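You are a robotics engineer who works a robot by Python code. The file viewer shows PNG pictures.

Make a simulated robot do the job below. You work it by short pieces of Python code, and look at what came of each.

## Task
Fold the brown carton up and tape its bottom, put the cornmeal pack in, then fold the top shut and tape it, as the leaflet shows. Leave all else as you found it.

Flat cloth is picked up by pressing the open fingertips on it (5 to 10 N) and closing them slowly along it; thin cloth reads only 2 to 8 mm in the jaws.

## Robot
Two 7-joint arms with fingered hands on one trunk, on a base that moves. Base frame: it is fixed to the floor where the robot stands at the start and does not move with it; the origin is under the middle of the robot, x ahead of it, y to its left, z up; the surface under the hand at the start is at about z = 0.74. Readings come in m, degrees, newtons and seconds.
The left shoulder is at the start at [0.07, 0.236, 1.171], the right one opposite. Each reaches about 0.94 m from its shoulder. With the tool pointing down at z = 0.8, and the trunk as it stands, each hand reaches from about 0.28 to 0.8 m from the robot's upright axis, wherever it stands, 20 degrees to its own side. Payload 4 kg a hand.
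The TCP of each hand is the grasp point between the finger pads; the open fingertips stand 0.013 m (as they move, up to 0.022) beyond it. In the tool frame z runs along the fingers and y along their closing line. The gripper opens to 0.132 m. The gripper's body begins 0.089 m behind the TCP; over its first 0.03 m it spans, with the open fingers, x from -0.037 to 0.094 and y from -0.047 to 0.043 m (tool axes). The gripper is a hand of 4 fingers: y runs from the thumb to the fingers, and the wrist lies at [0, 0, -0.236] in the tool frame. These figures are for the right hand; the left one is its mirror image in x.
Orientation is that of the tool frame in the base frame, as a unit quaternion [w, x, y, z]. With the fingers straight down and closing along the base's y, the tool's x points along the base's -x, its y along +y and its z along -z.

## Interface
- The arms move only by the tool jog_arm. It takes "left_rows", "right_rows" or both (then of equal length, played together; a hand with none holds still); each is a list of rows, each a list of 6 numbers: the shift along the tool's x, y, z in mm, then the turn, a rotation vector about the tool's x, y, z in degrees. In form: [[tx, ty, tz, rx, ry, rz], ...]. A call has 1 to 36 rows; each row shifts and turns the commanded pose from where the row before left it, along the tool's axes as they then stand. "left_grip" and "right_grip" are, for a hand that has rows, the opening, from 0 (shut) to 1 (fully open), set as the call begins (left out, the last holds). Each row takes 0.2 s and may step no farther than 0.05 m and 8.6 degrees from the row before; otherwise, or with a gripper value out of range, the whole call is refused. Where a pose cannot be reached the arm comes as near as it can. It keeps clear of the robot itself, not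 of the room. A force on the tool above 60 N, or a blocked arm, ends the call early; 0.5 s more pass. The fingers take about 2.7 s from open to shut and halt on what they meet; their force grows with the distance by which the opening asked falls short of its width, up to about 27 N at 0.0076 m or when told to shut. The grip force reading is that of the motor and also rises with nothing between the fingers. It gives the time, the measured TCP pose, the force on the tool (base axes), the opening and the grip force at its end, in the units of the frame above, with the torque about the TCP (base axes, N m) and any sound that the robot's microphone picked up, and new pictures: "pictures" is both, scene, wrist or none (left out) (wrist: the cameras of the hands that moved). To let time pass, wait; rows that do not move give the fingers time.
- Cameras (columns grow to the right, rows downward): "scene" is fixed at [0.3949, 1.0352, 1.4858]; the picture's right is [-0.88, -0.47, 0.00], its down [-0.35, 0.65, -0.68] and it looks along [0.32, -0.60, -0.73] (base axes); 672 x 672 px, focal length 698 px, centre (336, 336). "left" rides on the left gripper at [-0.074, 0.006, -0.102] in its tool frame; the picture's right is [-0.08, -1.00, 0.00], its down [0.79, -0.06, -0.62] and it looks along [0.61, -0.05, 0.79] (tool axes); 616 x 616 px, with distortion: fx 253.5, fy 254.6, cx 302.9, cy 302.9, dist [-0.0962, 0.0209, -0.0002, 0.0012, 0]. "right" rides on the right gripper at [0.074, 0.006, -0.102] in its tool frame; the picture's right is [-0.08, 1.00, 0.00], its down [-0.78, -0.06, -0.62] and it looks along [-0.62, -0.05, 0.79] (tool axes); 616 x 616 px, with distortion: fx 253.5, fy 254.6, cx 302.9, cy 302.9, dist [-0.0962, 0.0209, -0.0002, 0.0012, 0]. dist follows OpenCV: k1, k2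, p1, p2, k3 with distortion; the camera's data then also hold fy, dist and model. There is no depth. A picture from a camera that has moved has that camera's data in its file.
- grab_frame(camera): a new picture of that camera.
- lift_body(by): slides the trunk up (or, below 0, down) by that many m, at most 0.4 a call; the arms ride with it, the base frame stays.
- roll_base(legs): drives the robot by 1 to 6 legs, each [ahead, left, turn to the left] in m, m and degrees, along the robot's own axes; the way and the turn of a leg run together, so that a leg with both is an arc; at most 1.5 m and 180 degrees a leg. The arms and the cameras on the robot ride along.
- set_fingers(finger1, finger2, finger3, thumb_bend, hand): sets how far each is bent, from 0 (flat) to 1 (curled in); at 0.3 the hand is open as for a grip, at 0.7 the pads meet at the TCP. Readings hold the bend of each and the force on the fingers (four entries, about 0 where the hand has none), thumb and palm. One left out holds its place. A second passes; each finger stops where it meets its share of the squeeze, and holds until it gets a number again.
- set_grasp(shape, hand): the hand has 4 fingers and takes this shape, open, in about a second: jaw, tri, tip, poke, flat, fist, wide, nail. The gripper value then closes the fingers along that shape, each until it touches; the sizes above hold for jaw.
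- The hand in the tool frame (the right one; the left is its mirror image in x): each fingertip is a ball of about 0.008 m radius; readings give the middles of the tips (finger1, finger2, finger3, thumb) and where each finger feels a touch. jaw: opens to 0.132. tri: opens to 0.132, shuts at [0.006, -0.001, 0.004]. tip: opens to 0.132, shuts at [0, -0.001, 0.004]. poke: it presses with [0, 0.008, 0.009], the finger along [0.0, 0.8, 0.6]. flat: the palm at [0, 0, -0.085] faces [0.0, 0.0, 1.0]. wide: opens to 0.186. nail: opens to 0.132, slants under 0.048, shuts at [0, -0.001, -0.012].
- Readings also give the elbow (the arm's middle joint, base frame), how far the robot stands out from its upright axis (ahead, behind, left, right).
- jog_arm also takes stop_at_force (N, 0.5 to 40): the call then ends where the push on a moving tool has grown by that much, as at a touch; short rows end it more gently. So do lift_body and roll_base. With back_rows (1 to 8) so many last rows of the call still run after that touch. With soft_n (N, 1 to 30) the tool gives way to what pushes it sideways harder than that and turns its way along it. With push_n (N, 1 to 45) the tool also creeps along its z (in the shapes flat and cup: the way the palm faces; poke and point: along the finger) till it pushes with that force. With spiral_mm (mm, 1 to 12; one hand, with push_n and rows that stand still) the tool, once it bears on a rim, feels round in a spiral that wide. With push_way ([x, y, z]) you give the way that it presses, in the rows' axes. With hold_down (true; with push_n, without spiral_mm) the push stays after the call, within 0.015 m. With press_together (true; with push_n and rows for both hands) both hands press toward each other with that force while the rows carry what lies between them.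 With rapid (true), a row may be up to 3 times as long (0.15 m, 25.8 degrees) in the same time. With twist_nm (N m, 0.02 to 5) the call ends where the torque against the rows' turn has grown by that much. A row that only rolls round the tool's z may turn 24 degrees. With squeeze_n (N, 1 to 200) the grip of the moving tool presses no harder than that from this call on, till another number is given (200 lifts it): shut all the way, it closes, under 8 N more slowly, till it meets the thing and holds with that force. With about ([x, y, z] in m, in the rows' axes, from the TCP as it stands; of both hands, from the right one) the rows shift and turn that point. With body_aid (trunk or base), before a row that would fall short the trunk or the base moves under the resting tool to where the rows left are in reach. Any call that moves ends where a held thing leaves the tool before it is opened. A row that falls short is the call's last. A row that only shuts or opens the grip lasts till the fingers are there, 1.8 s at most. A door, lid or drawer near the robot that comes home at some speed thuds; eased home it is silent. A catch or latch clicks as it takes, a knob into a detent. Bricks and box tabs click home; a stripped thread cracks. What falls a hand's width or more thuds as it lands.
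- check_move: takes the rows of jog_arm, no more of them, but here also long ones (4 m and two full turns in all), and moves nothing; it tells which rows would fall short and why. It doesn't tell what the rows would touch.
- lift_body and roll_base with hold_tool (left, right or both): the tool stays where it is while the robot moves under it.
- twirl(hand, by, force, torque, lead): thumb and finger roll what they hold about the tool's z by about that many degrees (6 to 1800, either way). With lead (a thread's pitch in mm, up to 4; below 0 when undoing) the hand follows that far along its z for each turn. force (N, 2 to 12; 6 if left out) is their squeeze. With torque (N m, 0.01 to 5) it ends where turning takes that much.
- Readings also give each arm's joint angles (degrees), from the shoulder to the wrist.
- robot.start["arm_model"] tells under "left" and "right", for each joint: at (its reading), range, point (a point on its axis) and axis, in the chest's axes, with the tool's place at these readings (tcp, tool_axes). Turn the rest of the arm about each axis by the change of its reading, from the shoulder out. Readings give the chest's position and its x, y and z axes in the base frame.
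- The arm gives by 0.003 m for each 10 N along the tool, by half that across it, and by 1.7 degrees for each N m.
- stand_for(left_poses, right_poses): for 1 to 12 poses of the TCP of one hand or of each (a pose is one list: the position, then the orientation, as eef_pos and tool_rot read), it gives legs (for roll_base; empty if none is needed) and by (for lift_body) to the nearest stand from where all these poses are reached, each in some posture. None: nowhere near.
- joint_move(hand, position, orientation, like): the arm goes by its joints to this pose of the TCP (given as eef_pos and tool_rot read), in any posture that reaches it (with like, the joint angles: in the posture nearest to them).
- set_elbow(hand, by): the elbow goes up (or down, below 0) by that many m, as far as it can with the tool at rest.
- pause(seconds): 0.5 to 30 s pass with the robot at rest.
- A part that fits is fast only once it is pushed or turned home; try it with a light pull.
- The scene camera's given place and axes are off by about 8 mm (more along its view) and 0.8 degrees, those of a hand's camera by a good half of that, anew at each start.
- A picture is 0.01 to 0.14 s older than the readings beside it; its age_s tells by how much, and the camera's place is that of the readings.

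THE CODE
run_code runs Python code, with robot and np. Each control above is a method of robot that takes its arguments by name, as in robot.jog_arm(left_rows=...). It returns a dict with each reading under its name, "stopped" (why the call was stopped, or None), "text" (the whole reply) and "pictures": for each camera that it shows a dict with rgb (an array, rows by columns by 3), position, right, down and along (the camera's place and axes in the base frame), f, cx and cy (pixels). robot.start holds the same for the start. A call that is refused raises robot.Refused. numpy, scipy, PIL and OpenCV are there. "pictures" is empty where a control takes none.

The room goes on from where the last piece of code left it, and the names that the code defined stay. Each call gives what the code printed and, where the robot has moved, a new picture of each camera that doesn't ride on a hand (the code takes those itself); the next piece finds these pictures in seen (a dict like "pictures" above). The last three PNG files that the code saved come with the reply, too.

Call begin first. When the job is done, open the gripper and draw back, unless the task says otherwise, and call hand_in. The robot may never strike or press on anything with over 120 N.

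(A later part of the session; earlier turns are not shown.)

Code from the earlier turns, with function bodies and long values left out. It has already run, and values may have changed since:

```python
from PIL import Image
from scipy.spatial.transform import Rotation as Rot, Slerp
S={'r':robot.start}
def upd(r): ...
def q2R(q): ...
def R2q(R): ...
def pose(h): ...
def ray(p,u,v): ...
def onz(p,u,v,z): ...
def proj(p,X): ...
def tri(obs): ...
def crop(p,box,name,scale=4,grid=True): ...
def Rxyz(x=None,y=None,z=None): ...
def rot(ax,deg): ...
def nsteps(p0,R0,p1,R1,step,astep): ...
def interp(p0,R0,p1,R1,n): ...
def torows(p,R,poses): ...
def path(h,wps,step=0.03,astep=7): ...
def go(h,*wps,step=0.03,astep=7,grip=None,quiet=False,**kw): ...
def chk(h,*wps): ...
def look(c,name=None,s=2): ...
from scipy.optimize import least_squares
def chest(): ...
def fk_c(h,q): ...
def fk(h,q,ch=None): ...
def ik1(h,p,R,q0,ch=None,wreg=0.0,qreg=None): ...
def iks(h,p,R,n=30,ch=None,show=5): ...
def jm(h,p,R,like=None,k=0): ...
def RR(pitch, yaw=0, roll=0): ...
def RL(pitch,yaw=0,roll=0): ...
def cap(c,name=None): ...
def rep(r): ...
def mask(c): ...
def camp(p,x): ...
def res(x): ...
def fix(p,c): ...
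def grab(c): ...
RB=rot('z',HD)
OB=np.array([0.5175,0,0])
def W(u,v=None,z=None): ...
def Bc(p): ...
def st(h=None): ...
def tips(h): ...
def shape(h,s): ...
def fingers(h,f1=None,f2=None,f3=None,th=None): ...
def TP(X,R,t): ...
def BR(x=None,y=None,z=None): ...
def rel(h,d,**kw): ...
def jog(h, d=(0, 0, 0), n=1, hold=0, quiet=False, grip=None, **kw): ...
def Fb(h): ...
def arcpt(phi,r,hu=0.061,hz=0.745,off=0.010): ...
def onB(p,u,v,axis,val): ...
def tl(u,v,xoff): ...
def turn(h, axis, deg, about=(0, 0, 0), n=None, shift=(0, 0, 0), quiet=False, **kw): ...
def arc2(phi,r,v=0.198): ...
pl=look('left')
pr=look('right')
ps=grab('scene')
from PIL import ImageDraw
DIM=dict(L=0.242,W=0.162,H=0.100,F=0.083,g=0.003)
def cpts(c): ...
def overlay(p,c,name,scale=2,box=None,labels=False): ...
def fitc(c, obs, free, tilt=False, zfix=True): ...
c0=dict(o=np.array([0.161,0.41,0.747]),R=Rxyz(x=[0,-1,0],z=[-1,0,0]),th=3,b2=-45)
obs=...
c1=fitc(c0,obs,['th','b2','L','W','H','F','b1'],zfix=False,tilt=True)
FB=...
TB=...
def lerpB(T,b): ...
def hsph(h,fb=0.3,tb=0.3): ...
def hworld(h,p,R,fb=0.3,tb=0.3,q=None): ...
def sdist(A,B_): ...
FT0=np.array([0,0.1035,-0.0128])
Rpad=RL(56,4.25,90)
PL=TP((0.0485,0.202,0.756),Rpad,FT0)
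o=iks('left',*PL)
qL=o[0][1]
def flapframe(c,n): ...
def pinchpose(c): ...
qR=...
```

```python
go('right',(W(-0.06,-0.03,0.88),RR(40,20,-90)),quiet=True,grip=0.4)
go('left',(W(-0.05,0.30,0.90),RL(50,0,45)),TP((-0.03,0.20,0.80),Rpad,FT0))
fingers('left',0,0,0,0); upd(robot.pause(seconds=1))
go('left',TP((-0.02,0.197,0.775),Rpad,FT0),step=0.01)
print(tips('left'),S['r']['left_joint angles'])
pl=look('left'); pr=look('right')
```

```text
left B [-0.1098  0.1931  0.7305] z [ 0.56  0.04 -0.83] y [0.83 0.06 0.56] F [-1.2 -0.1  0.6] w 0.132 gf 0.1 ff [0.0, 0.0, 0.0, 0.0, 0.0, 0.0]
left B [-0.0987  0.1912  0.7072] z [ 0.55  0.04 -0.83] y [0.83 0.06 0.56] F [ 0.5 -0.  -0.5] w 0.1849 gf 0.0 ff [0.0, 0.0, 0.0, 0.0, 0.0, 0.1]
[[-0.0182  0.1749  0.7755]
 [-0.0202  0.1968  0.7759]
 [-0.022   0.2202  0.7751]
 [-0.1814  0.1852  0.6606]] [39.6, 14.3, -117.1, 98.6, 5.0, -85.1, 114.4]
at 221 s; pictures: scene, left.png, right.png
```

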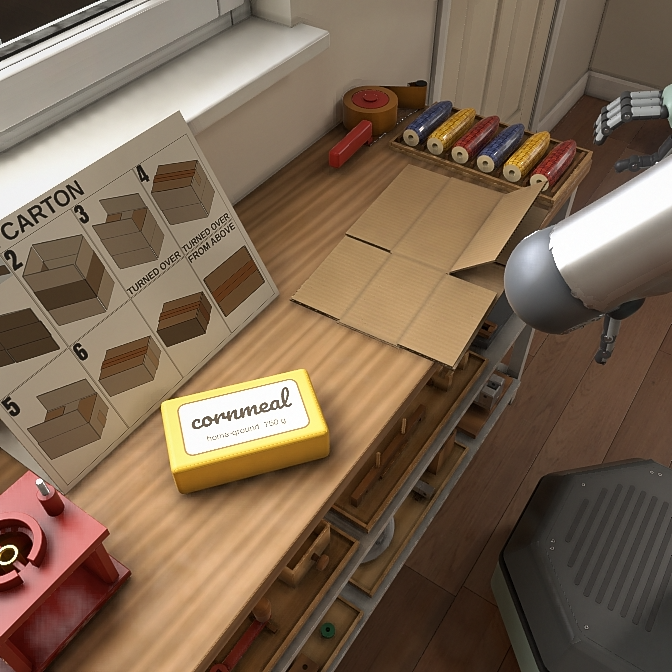

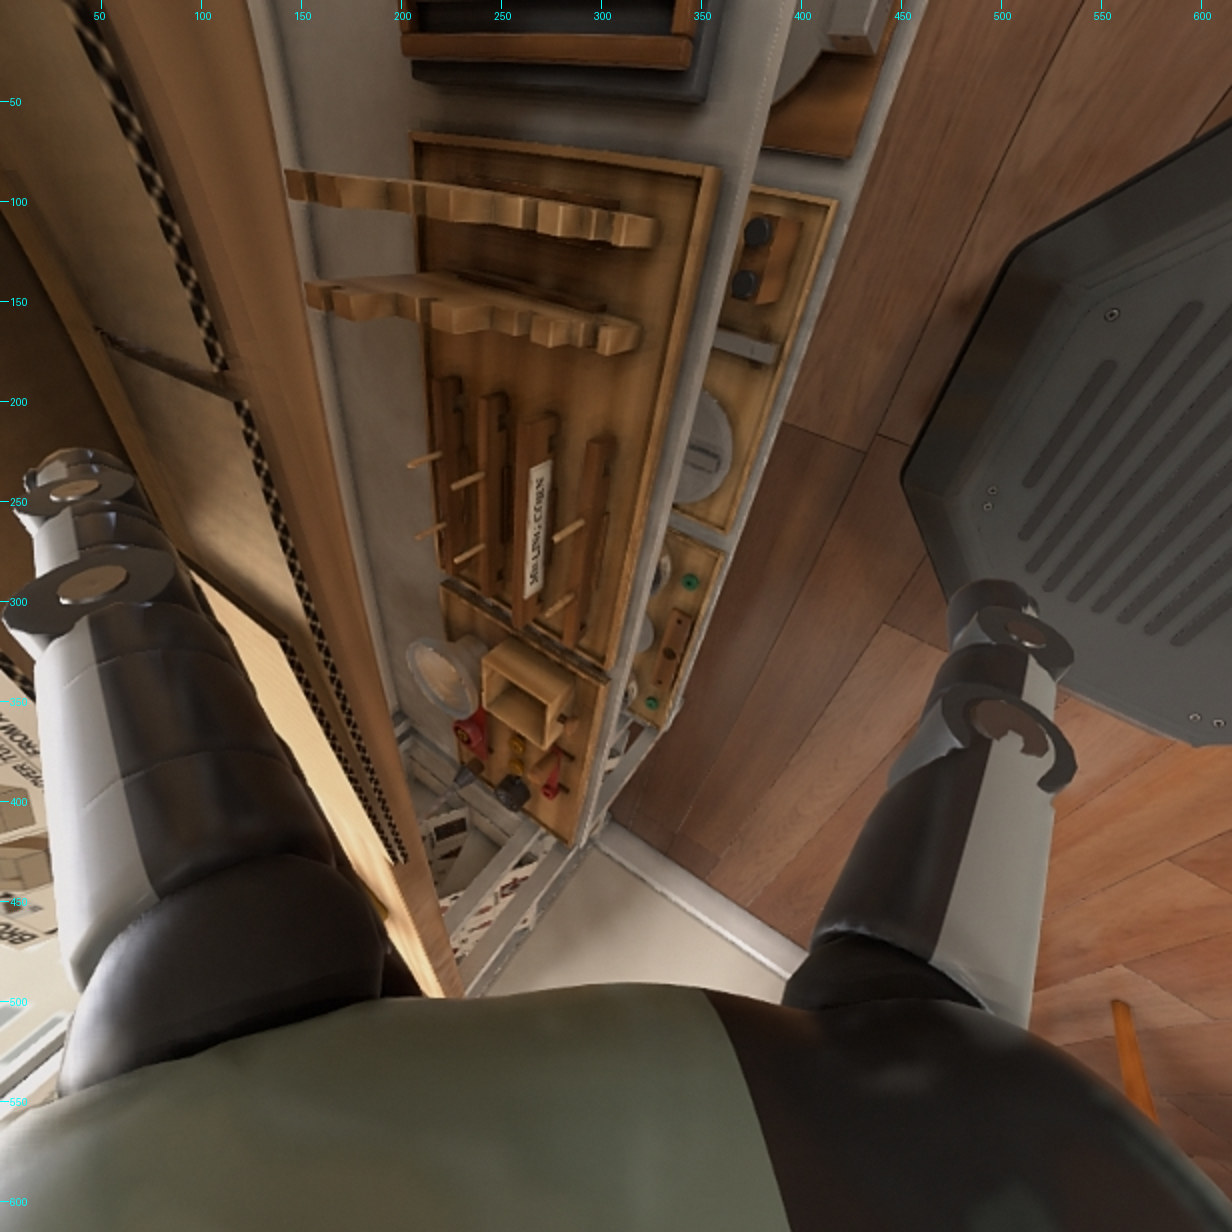

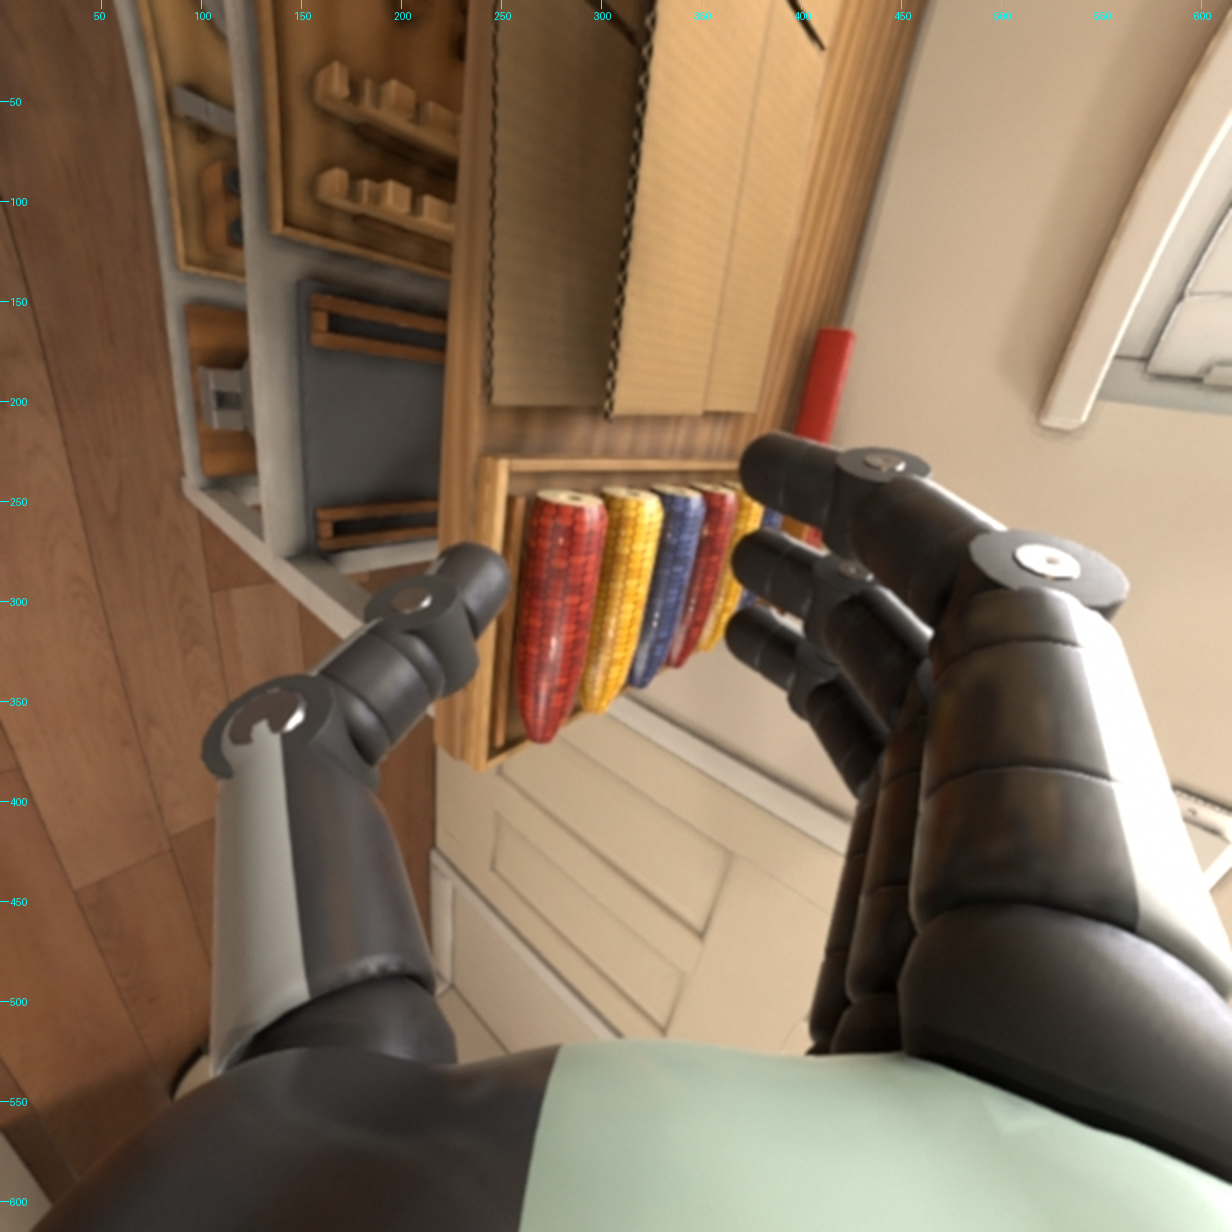

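```python
def press(h,d,F,maxd=0.03,stepmm=1.0,quiet=True):
    # creep along bench direction d until the reaction reaches F
    d=np.array(d,float); d/=np.linalg.norm(d); tot=0
    while tot<maxd:
        f=-Fb(h)@d
        if f>=F: break
        s=min(0.003,max(0.0007,(F-f)*0.0004))*stepmm
        jog(h,d*s,hold=2,quiet=True); tot+=s
        if not quiet: print(round(tot,4),Fb(h).round(1))
    st(h); return tot
go('left',TP((0.02,0.2,0.765),Rpad,FT0),TP((0.046,0.202,0.760),Rpad,FT0),step=0.008,stop_at_force=4)
print(tips('left'))
press('left',(0,0,-1),10,quiet=False); print(tips('left'),S['r']['left_bend'])
pl=look('left')
```

```text
left B [-0.0332  0.1966  0.6921] z [ 0.56  0.04 -0.83] y [0.83 0.05 0.56] F [ 1.5 -0.4  0.1] w 0.1841 gf 0.1 ff [0.0, 0.1, 0.1, 0.0, 0.0, 0.0]
[[ 0.0462  0.1784  0.7606]
 [ 0.0449  0.2011  0.7614]
 [ 0.0433  0.2246  0.7607]
 [-0.1156  0.1916  0.6449]]
0.003 [ 1.1  0.3 -0.1]
0.006 [ 0.1 -0.3 -0.1]
0.009 [-0.4  0.2  0.8]
0.012 [-1.4  0.6  2.9]
0.0148 [-0.3 -1.1  4.8]
0.0169 [1.1 0.  6.6]
0.0183 [0.5 1.1 6.1]
0.0198 [0.4 0.1 8. ]
0.0206 [-1.5  0.4  9.9]
0.0213 [ 0.1  0.4 11.9]
left B [-0.0309  0.1931  0.6754] z [ 0.58  0.04 -0.81] y [0.81 0.06 0.58] F [ 0.1  0.4 11.9] w 0.1872 gf 5.7 ff [4.3, 2.8, 4.4, 0.0, 0.0, 0.0]
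[[ 0.0475  0.1766  0.7504]
 [ 0.0479  0.1986  0.7501]
 [ 0.0439  0.2226  0.7496]
 [-0.1122  0.1873  0.6264]] [0.0, 0.0, 0.0, 0.04]
at 234 s; pictures: scene, left.png
```

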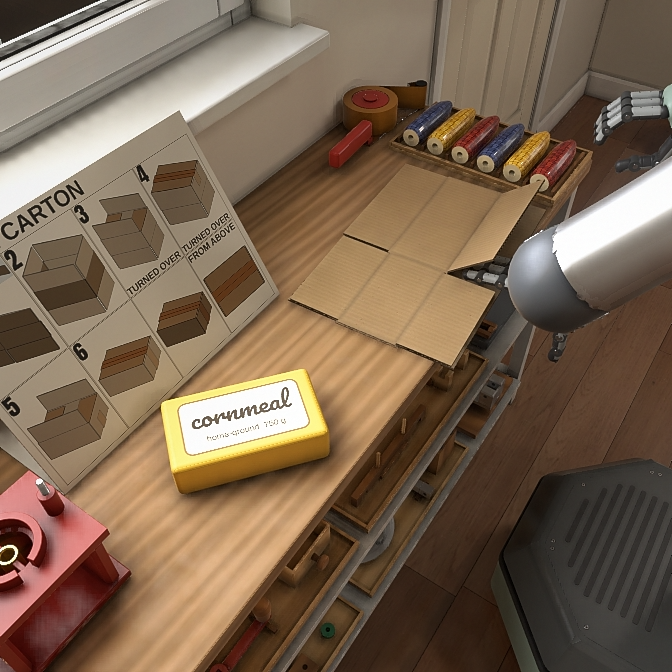

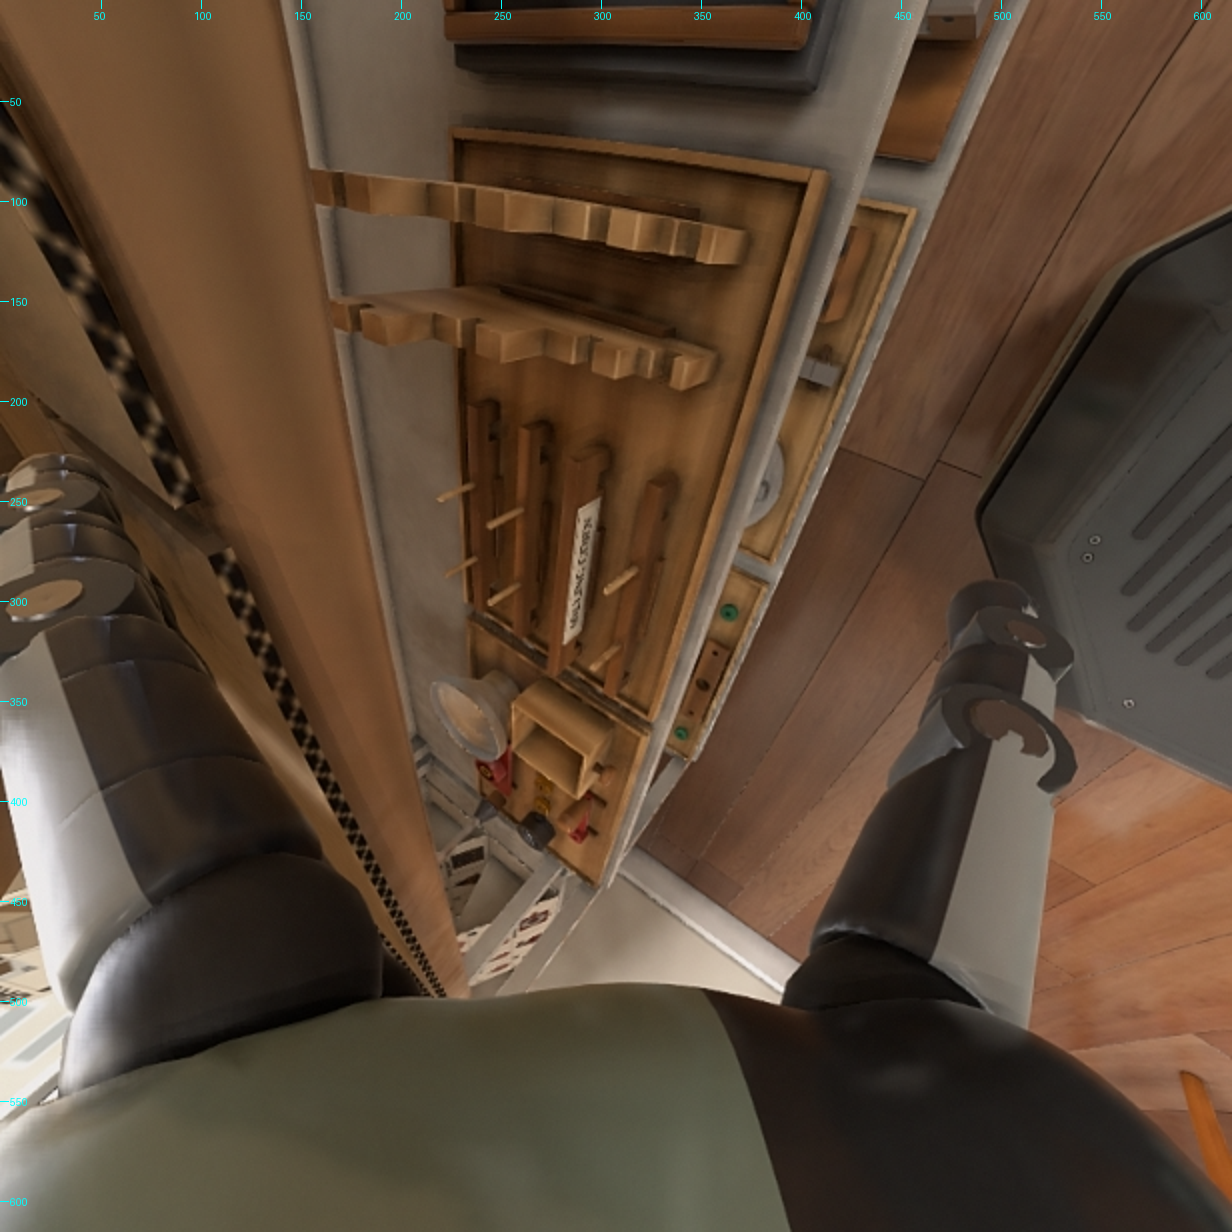

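```python
p,R=pinchpose(c1)
go('right',(p-0.07*R[:,2],R),grip=0.3)
go('right',(p,R),step=0.01,stop_at_force=3)
pr=look('right'); print(tips('right'))
```

```text
right B [-0.0095  0.0145  0.8318] z [ 0.71  0.4  -0.58] y [0.62 0.04 0.78] F [ 0.1  0.4 -0.2] w 0.0395 gf 0.0 ff [0.0, 0.1, 0.1, 0.1, 0.0, 0.1]
right B [0.0383 0.0388 0.7897] z [ 0.71  0.4  -0.58] y [0.62 0.04 0.78] F [-0.1 -0.4  0.2] w 0.0395 gf 0.0 ff [0.0, 0.1, 0.0, 0.1, 0.1, 0.1]
[[0.0518 0.0632 0.8144]
 [0.0591 0.0418 0.8084]
 [0.0671 0.0206 0.8038]
 [0.0215 0.0391 0.7646]]
at 238 s; pictures: scene, right.png
```

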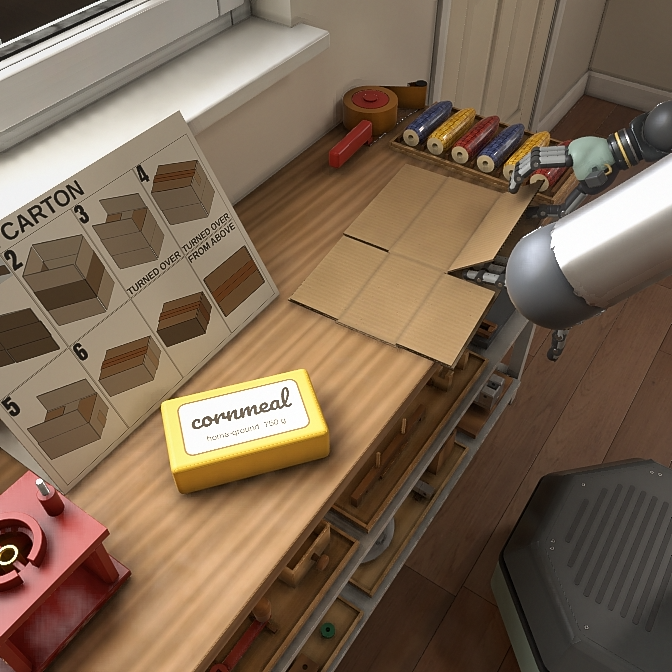

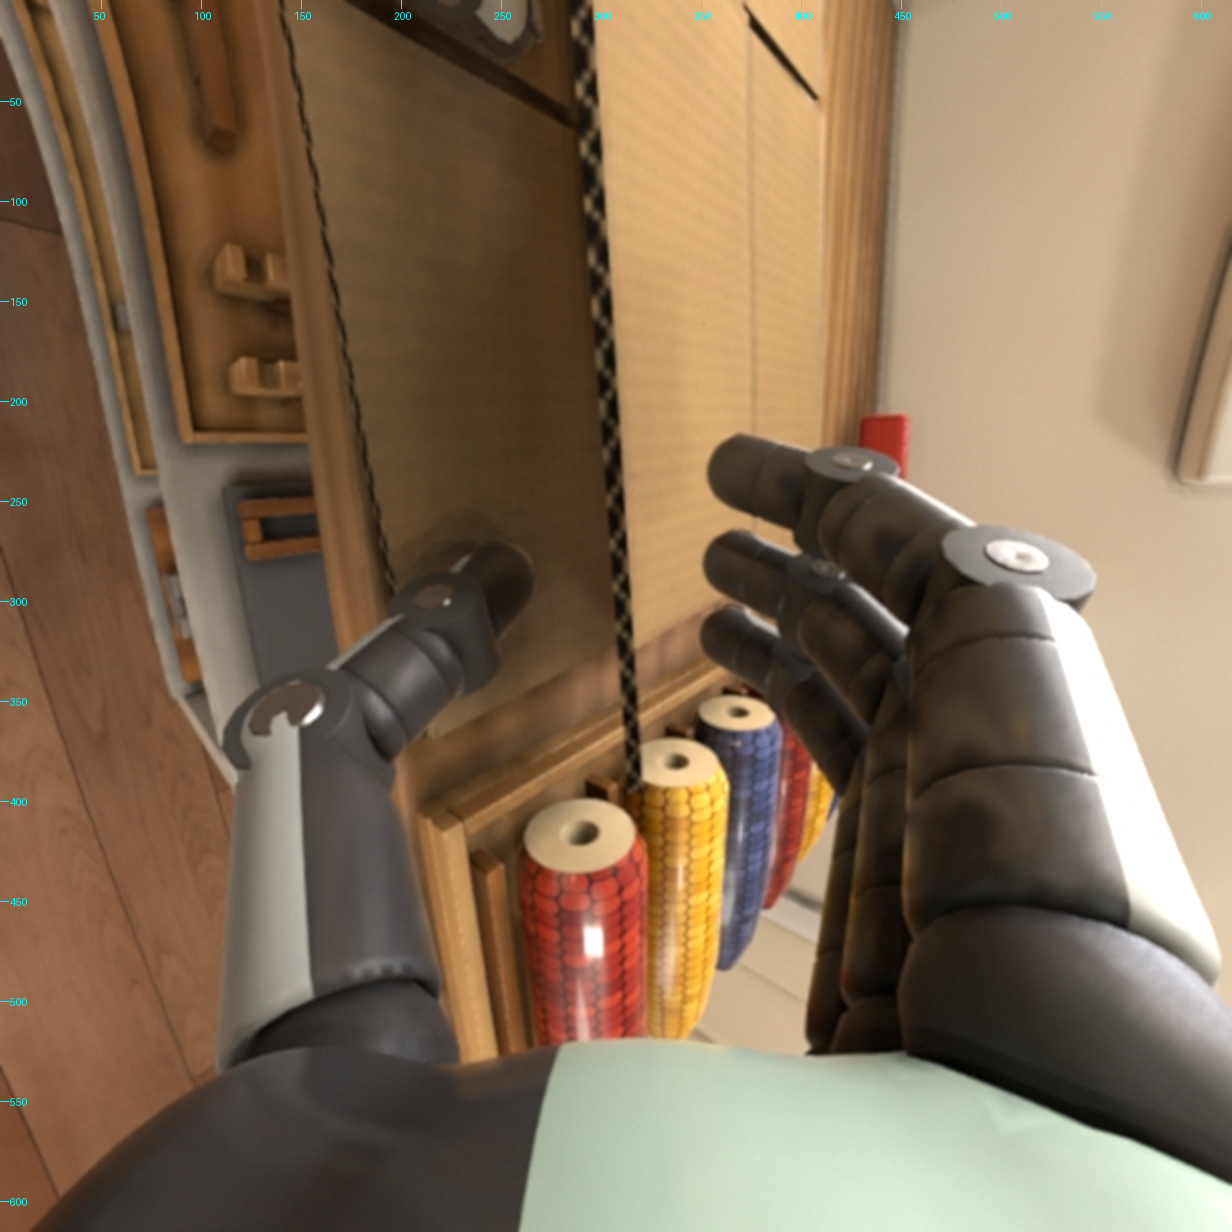

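```python
def gripit(h,g,n=8,**kw):
    r=upd(robot.jog_arm(**{h+'_rows':[[0]*6]*n,h+'_grip':g},**kw)); rep(r); st(h); return r
gripit('right',0,squeeze_n=18)
def arcmove(h,fn,a0,a1,da=3,**kw):
    n=max(1,int(np.ceil(abs(a1-a0)/da))); ps=[fn(a0+(a1-a0)*i/n) for i in range(1,n+1)]
    p,R=fn(a0); r=upd(robot.jog_arm(**{h+'_rows':torows(p,R,ps)+[[0]*6]*2},**kw)); rep(r); return r
fn=lambda th: pinchpose(dict(c1,th=th))
a=3.3
for b_ in [8,15,24,34]:
    r=arcmove('right',fn,a,b_,2); a=b_
    print(a,Bc(pose('right')[0])-Bc(fn(a)[0]),Fb('right').round(1),Fb('left').round(1),S['r']['right_finger forces'])
    if r['stopped'] or np.linalg.norm(Fb('right'))>14: break
pr=look('right')
```

```text
right B [0.0386 0.0391 0.7899] z [ 0.71  0.4  -0.58] y [0.62 0.04 0.78] F [0.1 2.3 0.2] w 0.0014 gf 17.7 ff [4.5, 5.2, 5.0, 0.0, 14.9, 0.0]
8 [ 0.0015 -0.0031 -0.0003] [-0.   1.8 -0.7] [ 0.4 -0.8 14.6] [4.8, 5.1, 5.0, 0.1, 14.8, 0.0]
15 [ 0.0006 -0.0013 -0.0009] [ 1.4  0.7 -1.4] [ 0.3  1.1 14.7] [4.6, 4.9, 4.9, 0.1, 14.9, 0.0]
24 [ 0.0003 -0.003  -0.0009] [ 1.2 -2.9 -1.4] [ 0.4  0.9 13.8] [4.7, 5.2, 5.1, 0.0, 14.9, 0.1]
34 [-0.0004 -0.0017 -0.0019] [ 1.2 -3.8  0.2] [ 1.2  0.8 13.7] [4.9, 5.3, 5.3, 0.0, 15.0, 0.0]
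at 247 s; pictures: scene, right.png
```

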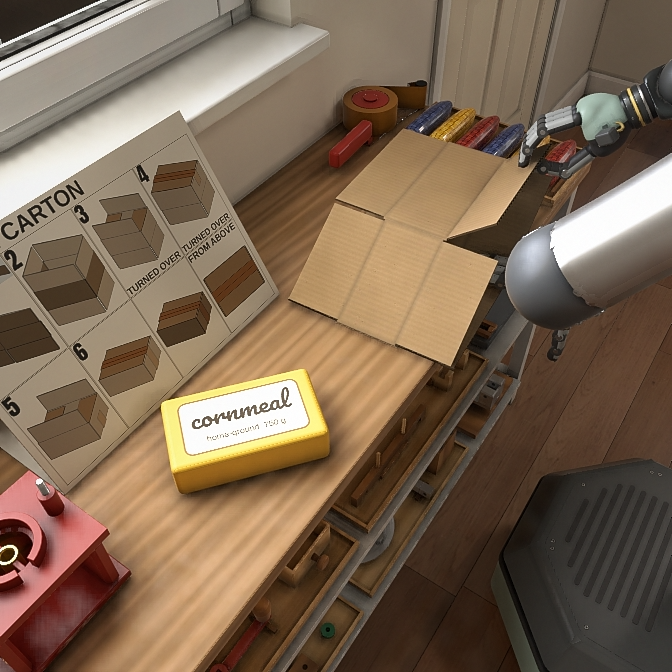

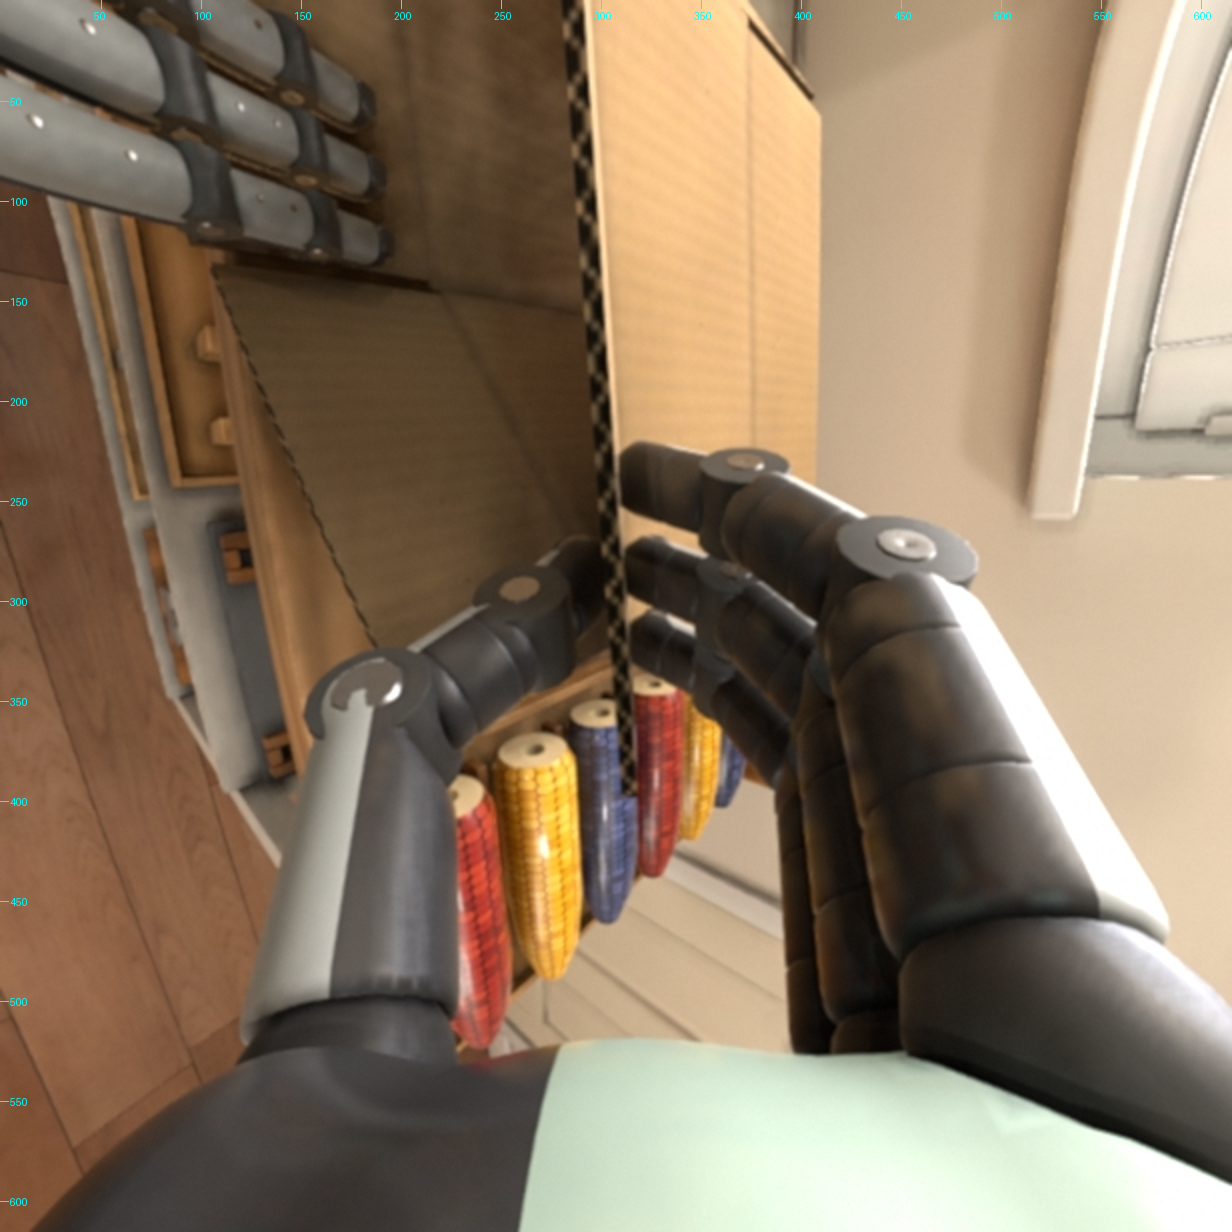

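```python
jog('left',(0,0,0.016),n=4)
turn('left','v',5,about=FT0,shift=(0.012,0.04,0),n=6)
print(tips('left'))
press('left',(0,0,-1),9); print(tips('left'),Fb('right').round(1))
for b_ in [46,60,75,90]:
    r=arcmove('right',fn,a,b_,2.5); a=b_
    print(a,Bc(pose('right')[0])-Bc(fn(a)[0]),Fb('right').round(1),Fb('left').round(1),S['r']['right_finger forces'])
    if r['stopped'] or np.linalg.norm(Fb('right'))>14: break
pr=look('right')
```

```text
STOPPED: stopped in row 4 (left hand): the held thing left the tool; the commanded pose is now the measured one
>> stopped in row 4 (left hand): the held thing left the tool; the commanded pose is now the measured one
left B [-0.0306  0.1946  0.686 ] z [ 0.57  0.04 -0.82] y [0.82 0.06 0.57] F [ 0.5 -0.1  1.4] w 0.1871 gf 0.9 ff [0.0, 1.7, 0.0, 0.0, 0.0, 0.1]
left B [-0.025   0.2351  0.694 ] z [ 0.49  0.04 -0.87] y [0.87 0.06 0.5 ] F [0.4 0.2 1. ] w 0.1868 gf 0.1 ff [0.0, 0.6, 0.4, 0.0, 0.1, 0.1]
[[ 0.0608  0.2174  0.7599]
 [ 0.0581  0.2403  0.7571]
 [ 0.056   0.2632  0.7578]
 [-0.1108  0.2298  0.6534]]
STOPPED: stopped in row 2 (left hand): the held thing left the tool; the commanded pose is now the measured one
>> stopped in row 2 (left hand): the held thing left the tool; the commanded pose is now the measured one
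STOPPED: stopped in row 3 (left hand): the held thing left the tool; the commanded pose is now the measured one
>> stopped in row 3 (left hand): the held thing left the tool; the commanded pose is now the measured one
left B [-0.0235  0.2356  0.6817] z [ 0.52  0.04 -0.85] y [0.85 0.06 0.52] F [-1.6 -0.9 10.7] w 0.1856 gf 5.4 ff [3.4, 1.0, 6.1, 0.0, 0.0, 0.1]
[[ 0.0603  0.2179  0.7485]
 [ 0.0582  0.2414  0.7493]
 [ 0.0561  0.2646  0.7482]
 [-0.1081  0.23    0.6388]] [ 0.1 -0.3 -2.2]
46 [ 0.0008 -0.0033 -0.0007] [-0.2 -0.5 -1. ] [ 0.8  0.5 11.2] [6.1, 4.7, 4.4, 0.0, 16.2, 0.0]
60 [-0.0006 -0.0027 -0.0004] [ 0.1 -2.2  0.3] [-0.2  0.1  9.7] [6.0, 5.1, 4.9, 0.0, 15.8, 0.0]
75 [-0.0011 -0.0025  0.0015] [-1.7 -2.1  1.7] [-0.6  0.4 10.3] [6.0, 5.4, 5.0, 0.0, 16.5, 0.1]
90 [-0.0013 -0.0014 -0.0005] [-3.2 -1.6  3.6] [-0.3  0.8 10.5] [5.9, 5.6, 5.4, 0.0, 16.1, 0.0]
at 266 s; pictures: scene, right.png
```

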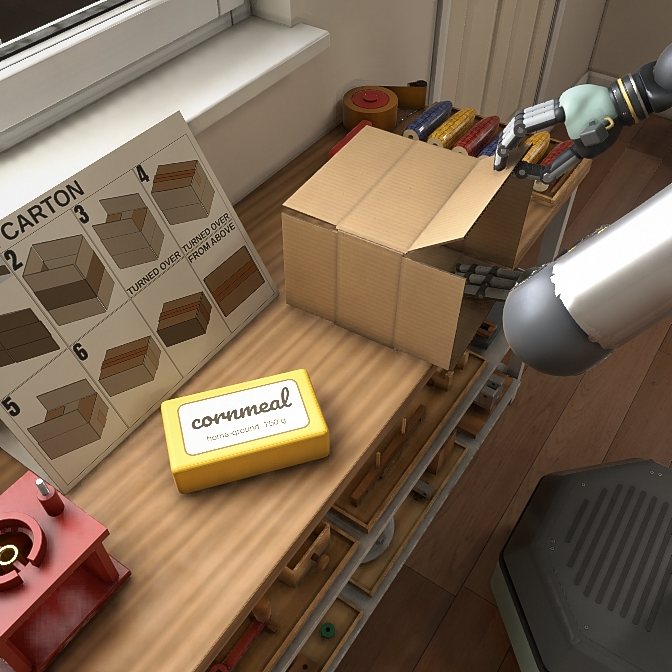

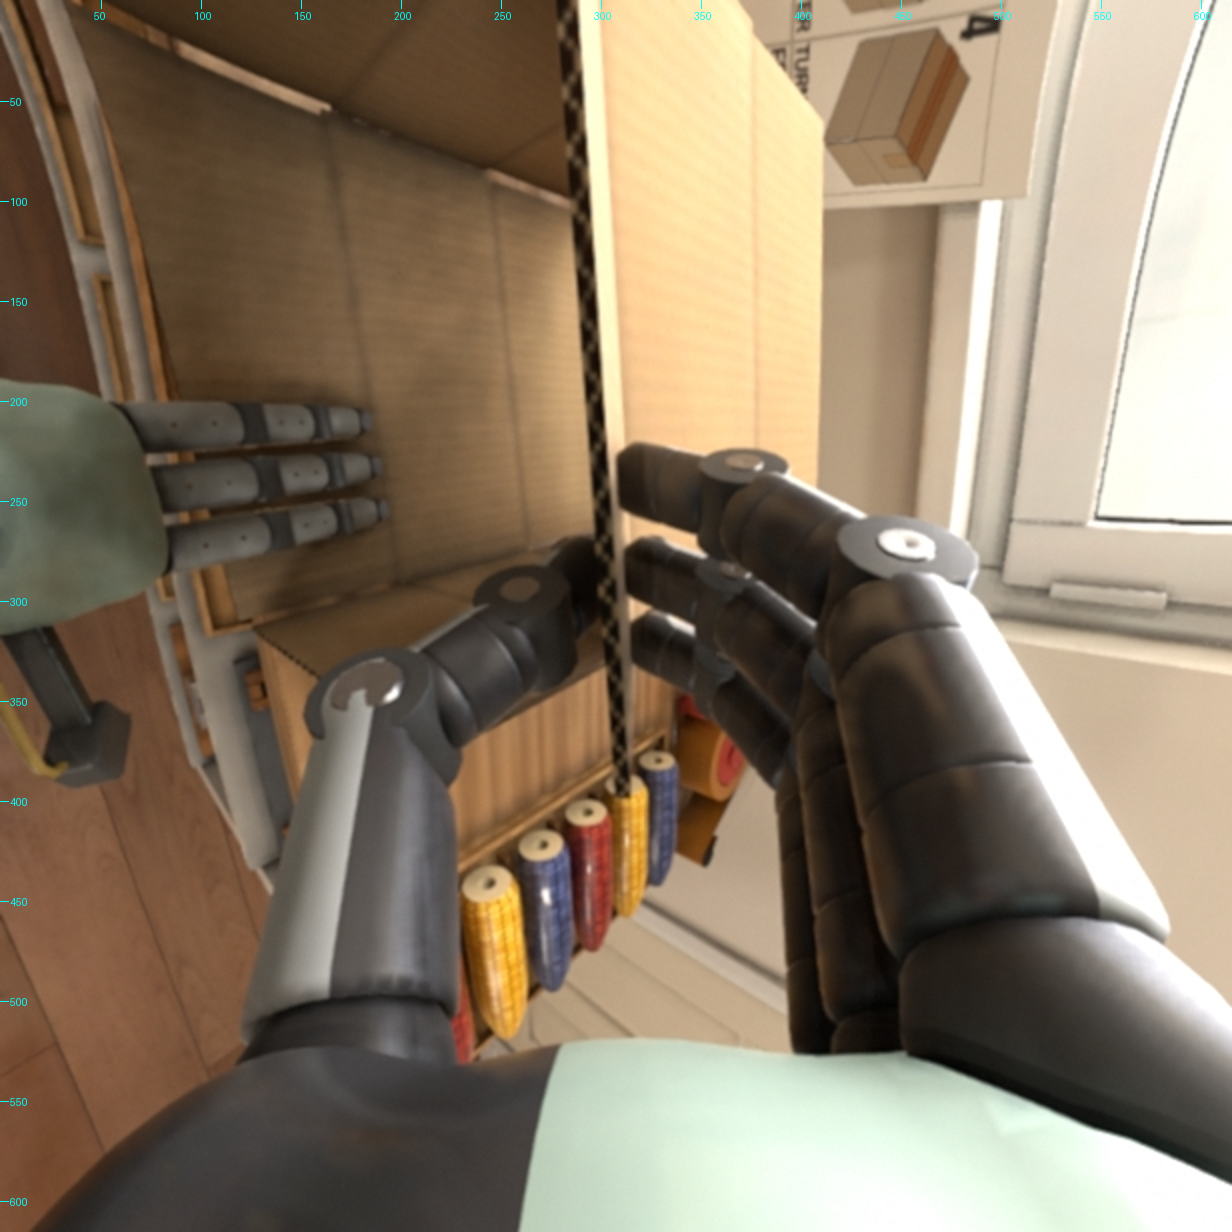

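```python
def Fm(h,s=1.0):
    upd(robot.pause(seconds=s)); return Fb(h).round(1)
for b_ in [100,112,100,90]:
    r=arcmove('right',fn,a,b_,2.5); a=b_
    print(a,Bc(pose('right')[0])-Bc(fn(a)[0]),Fm('right'),Fb('left').round(1),S['r']['right_finger forces'])
    if r['stopped'] or np.linalg.norm(Fb('right'))>14: break
gripit('right',0.3)
p,R=pose('right'); go('right',(p-0.06*R[:,2],R))
ps=grab('scene'); pr=look('right'); overlay(ps,dict(c1,th=90),'a.png',3,(250,100,600,400))
```

```text
100 [-0.0017 -0.0016  0.0002] [-3.6 -0.6  3.6] [ 1.2  0.2 10.4] [5.8, 4.8, 5.7, 0.1, 15.9, 0.0]
112 [-0.0013 -0.0003  0.0013] [-3.4  0.5  3.8] [0.8 0.1 9.7] [5.6, 5.4, 5.9, 0.1, 16.1, 0.0]
100 [-0.0017 -0.0012  0.0014] [-4.   0.   2.6] [ 0.6 -1.  10.8] [6.4, 5.9, 5.0, 0.1, 16.4, 0.1]
90 [-0.0012 -0.0018  0.0001] [-1.  -0.6  1.3] [ 0.7 -0.7 10.7] [6.2, 5.6, 4.7, 0.0, 16.2, 0.0]
right B [0.0262 0.2081 0.9509] z [ 0.71  0.4  -0.58] y [0.62 0.04 0.78] F [ 0.4  0.2 -0.2] w 0.04 gf 0.0 ff [0.0, 0.0, 0.0, 0.1, 0.0, 0.0]
right B [-0.0179  0.1832  0.9874] z [ 0.71  0.4  -0.58] y [0.62 0.04 0.78] F [-0.1  0.3 -0.2] w 0.04 gf 0.0 ff [0.0, 0.0, 0.0, 0.1, 0.1, 0.1]
at 279 s; pictures: scene, right.png, a.png
```

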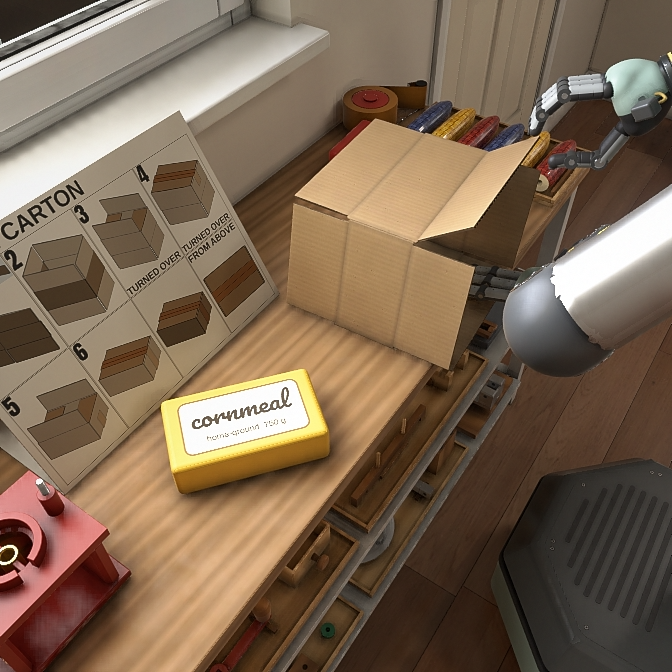

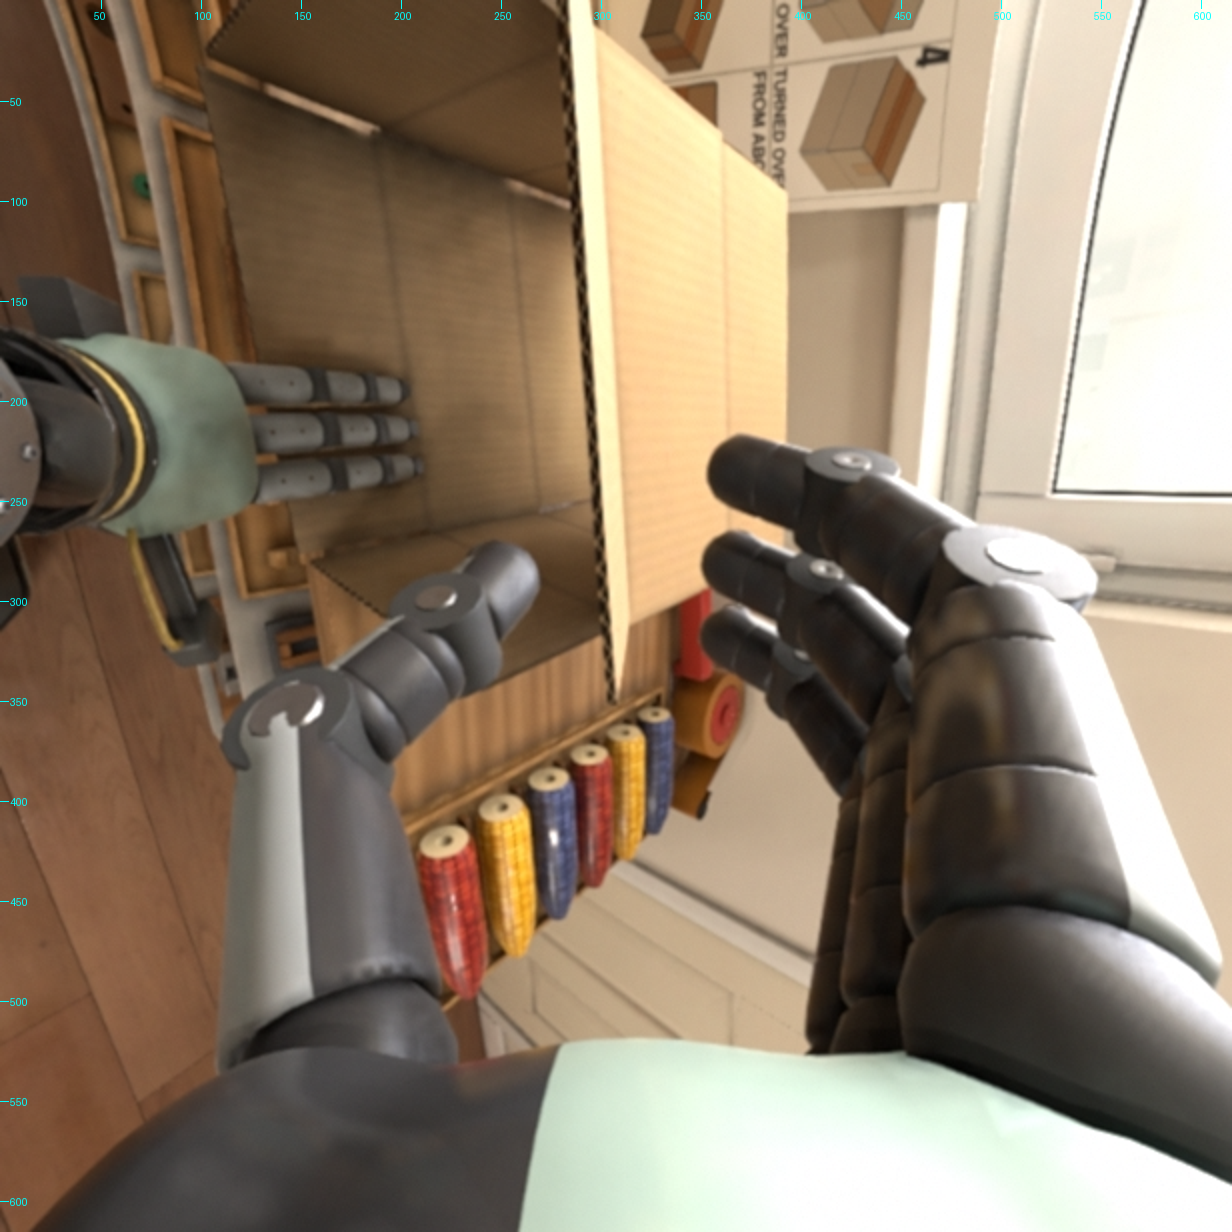

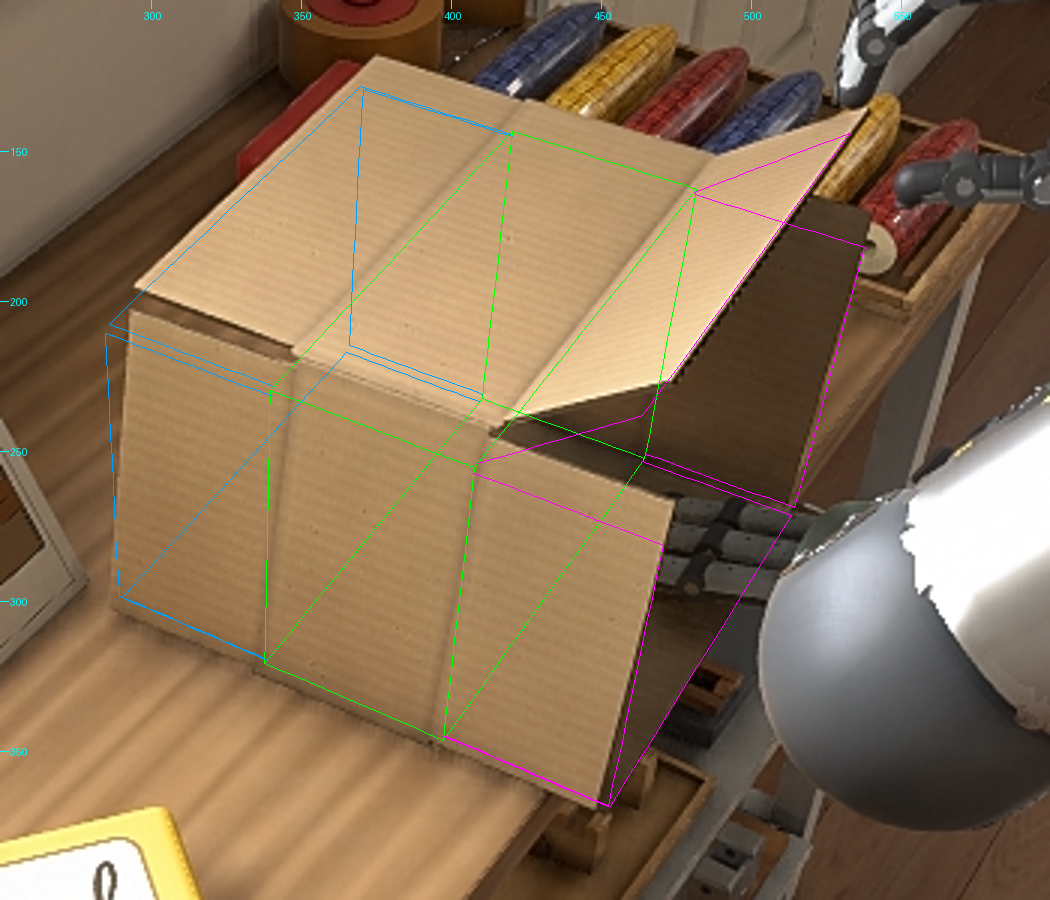

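```python
def Z(x,y,box=(250,100),s=3): return (box[0]+x/s-0.5,box[1]+y/s-0.5)
obs=[(ps,'t2e0',*Z(378,56)),(ps,'t2e1',*Z(134,286)),(ps,'t3e0',*Z(131,311)),(ps,'t3e1',*Z(112,603)),(ps,'tc2',*Z(526,100)),(ps,'bc2',*Z(714,156)),(ps,'tc3',*Z(294,355)),(ps,'bc3',*Z(490,432)),(ps,'tc0',*Z(256,667)),(ps,'bc0',*Z(438,745)),(ps,'b3e1',*Z(598,808)),(ps,'b3e0',*Z(673,504)),(ps,'b2e1',*Z(668,381)),(ps,'b2e0',*Z(866,109)),(ps,'b1e1',*Z(868,211)),
(pr,'bc0',190,66),(pr,'tc0',253,90),(pr,'b0e0',104,35),(pr,'b0e1',152,278),(pr,'b2e0',306,351)]
c2=fitc(dict(c1,th=80),obs,['th','b2','b1','b3','t2','L','W'],zfix=False,tilt=True)
overlay(ps,c2,'a.png',3,(250,100,600,400))
```

```text
res [0.4 0.5 2.1 0.1 1.3 1.9 0.4 2.  0.4 1.5 0.7 0.7 2.8 1.8 1.1 1.  1.8 1.7 1.4 1. ]
o [0.1598 0.4171 0.7443] x [ 0.0742 -0.9972  0.0013] z [-0.9972 -0.0742  0.0087] {'th': 78.0745, 'b2': -33.075, 'b1': 2.9006, 'b3': -2.2694, 't2': -3.1092, 'L': 0.2408, 'W': 0.1712}
at 279 s; pictures: a.png
```

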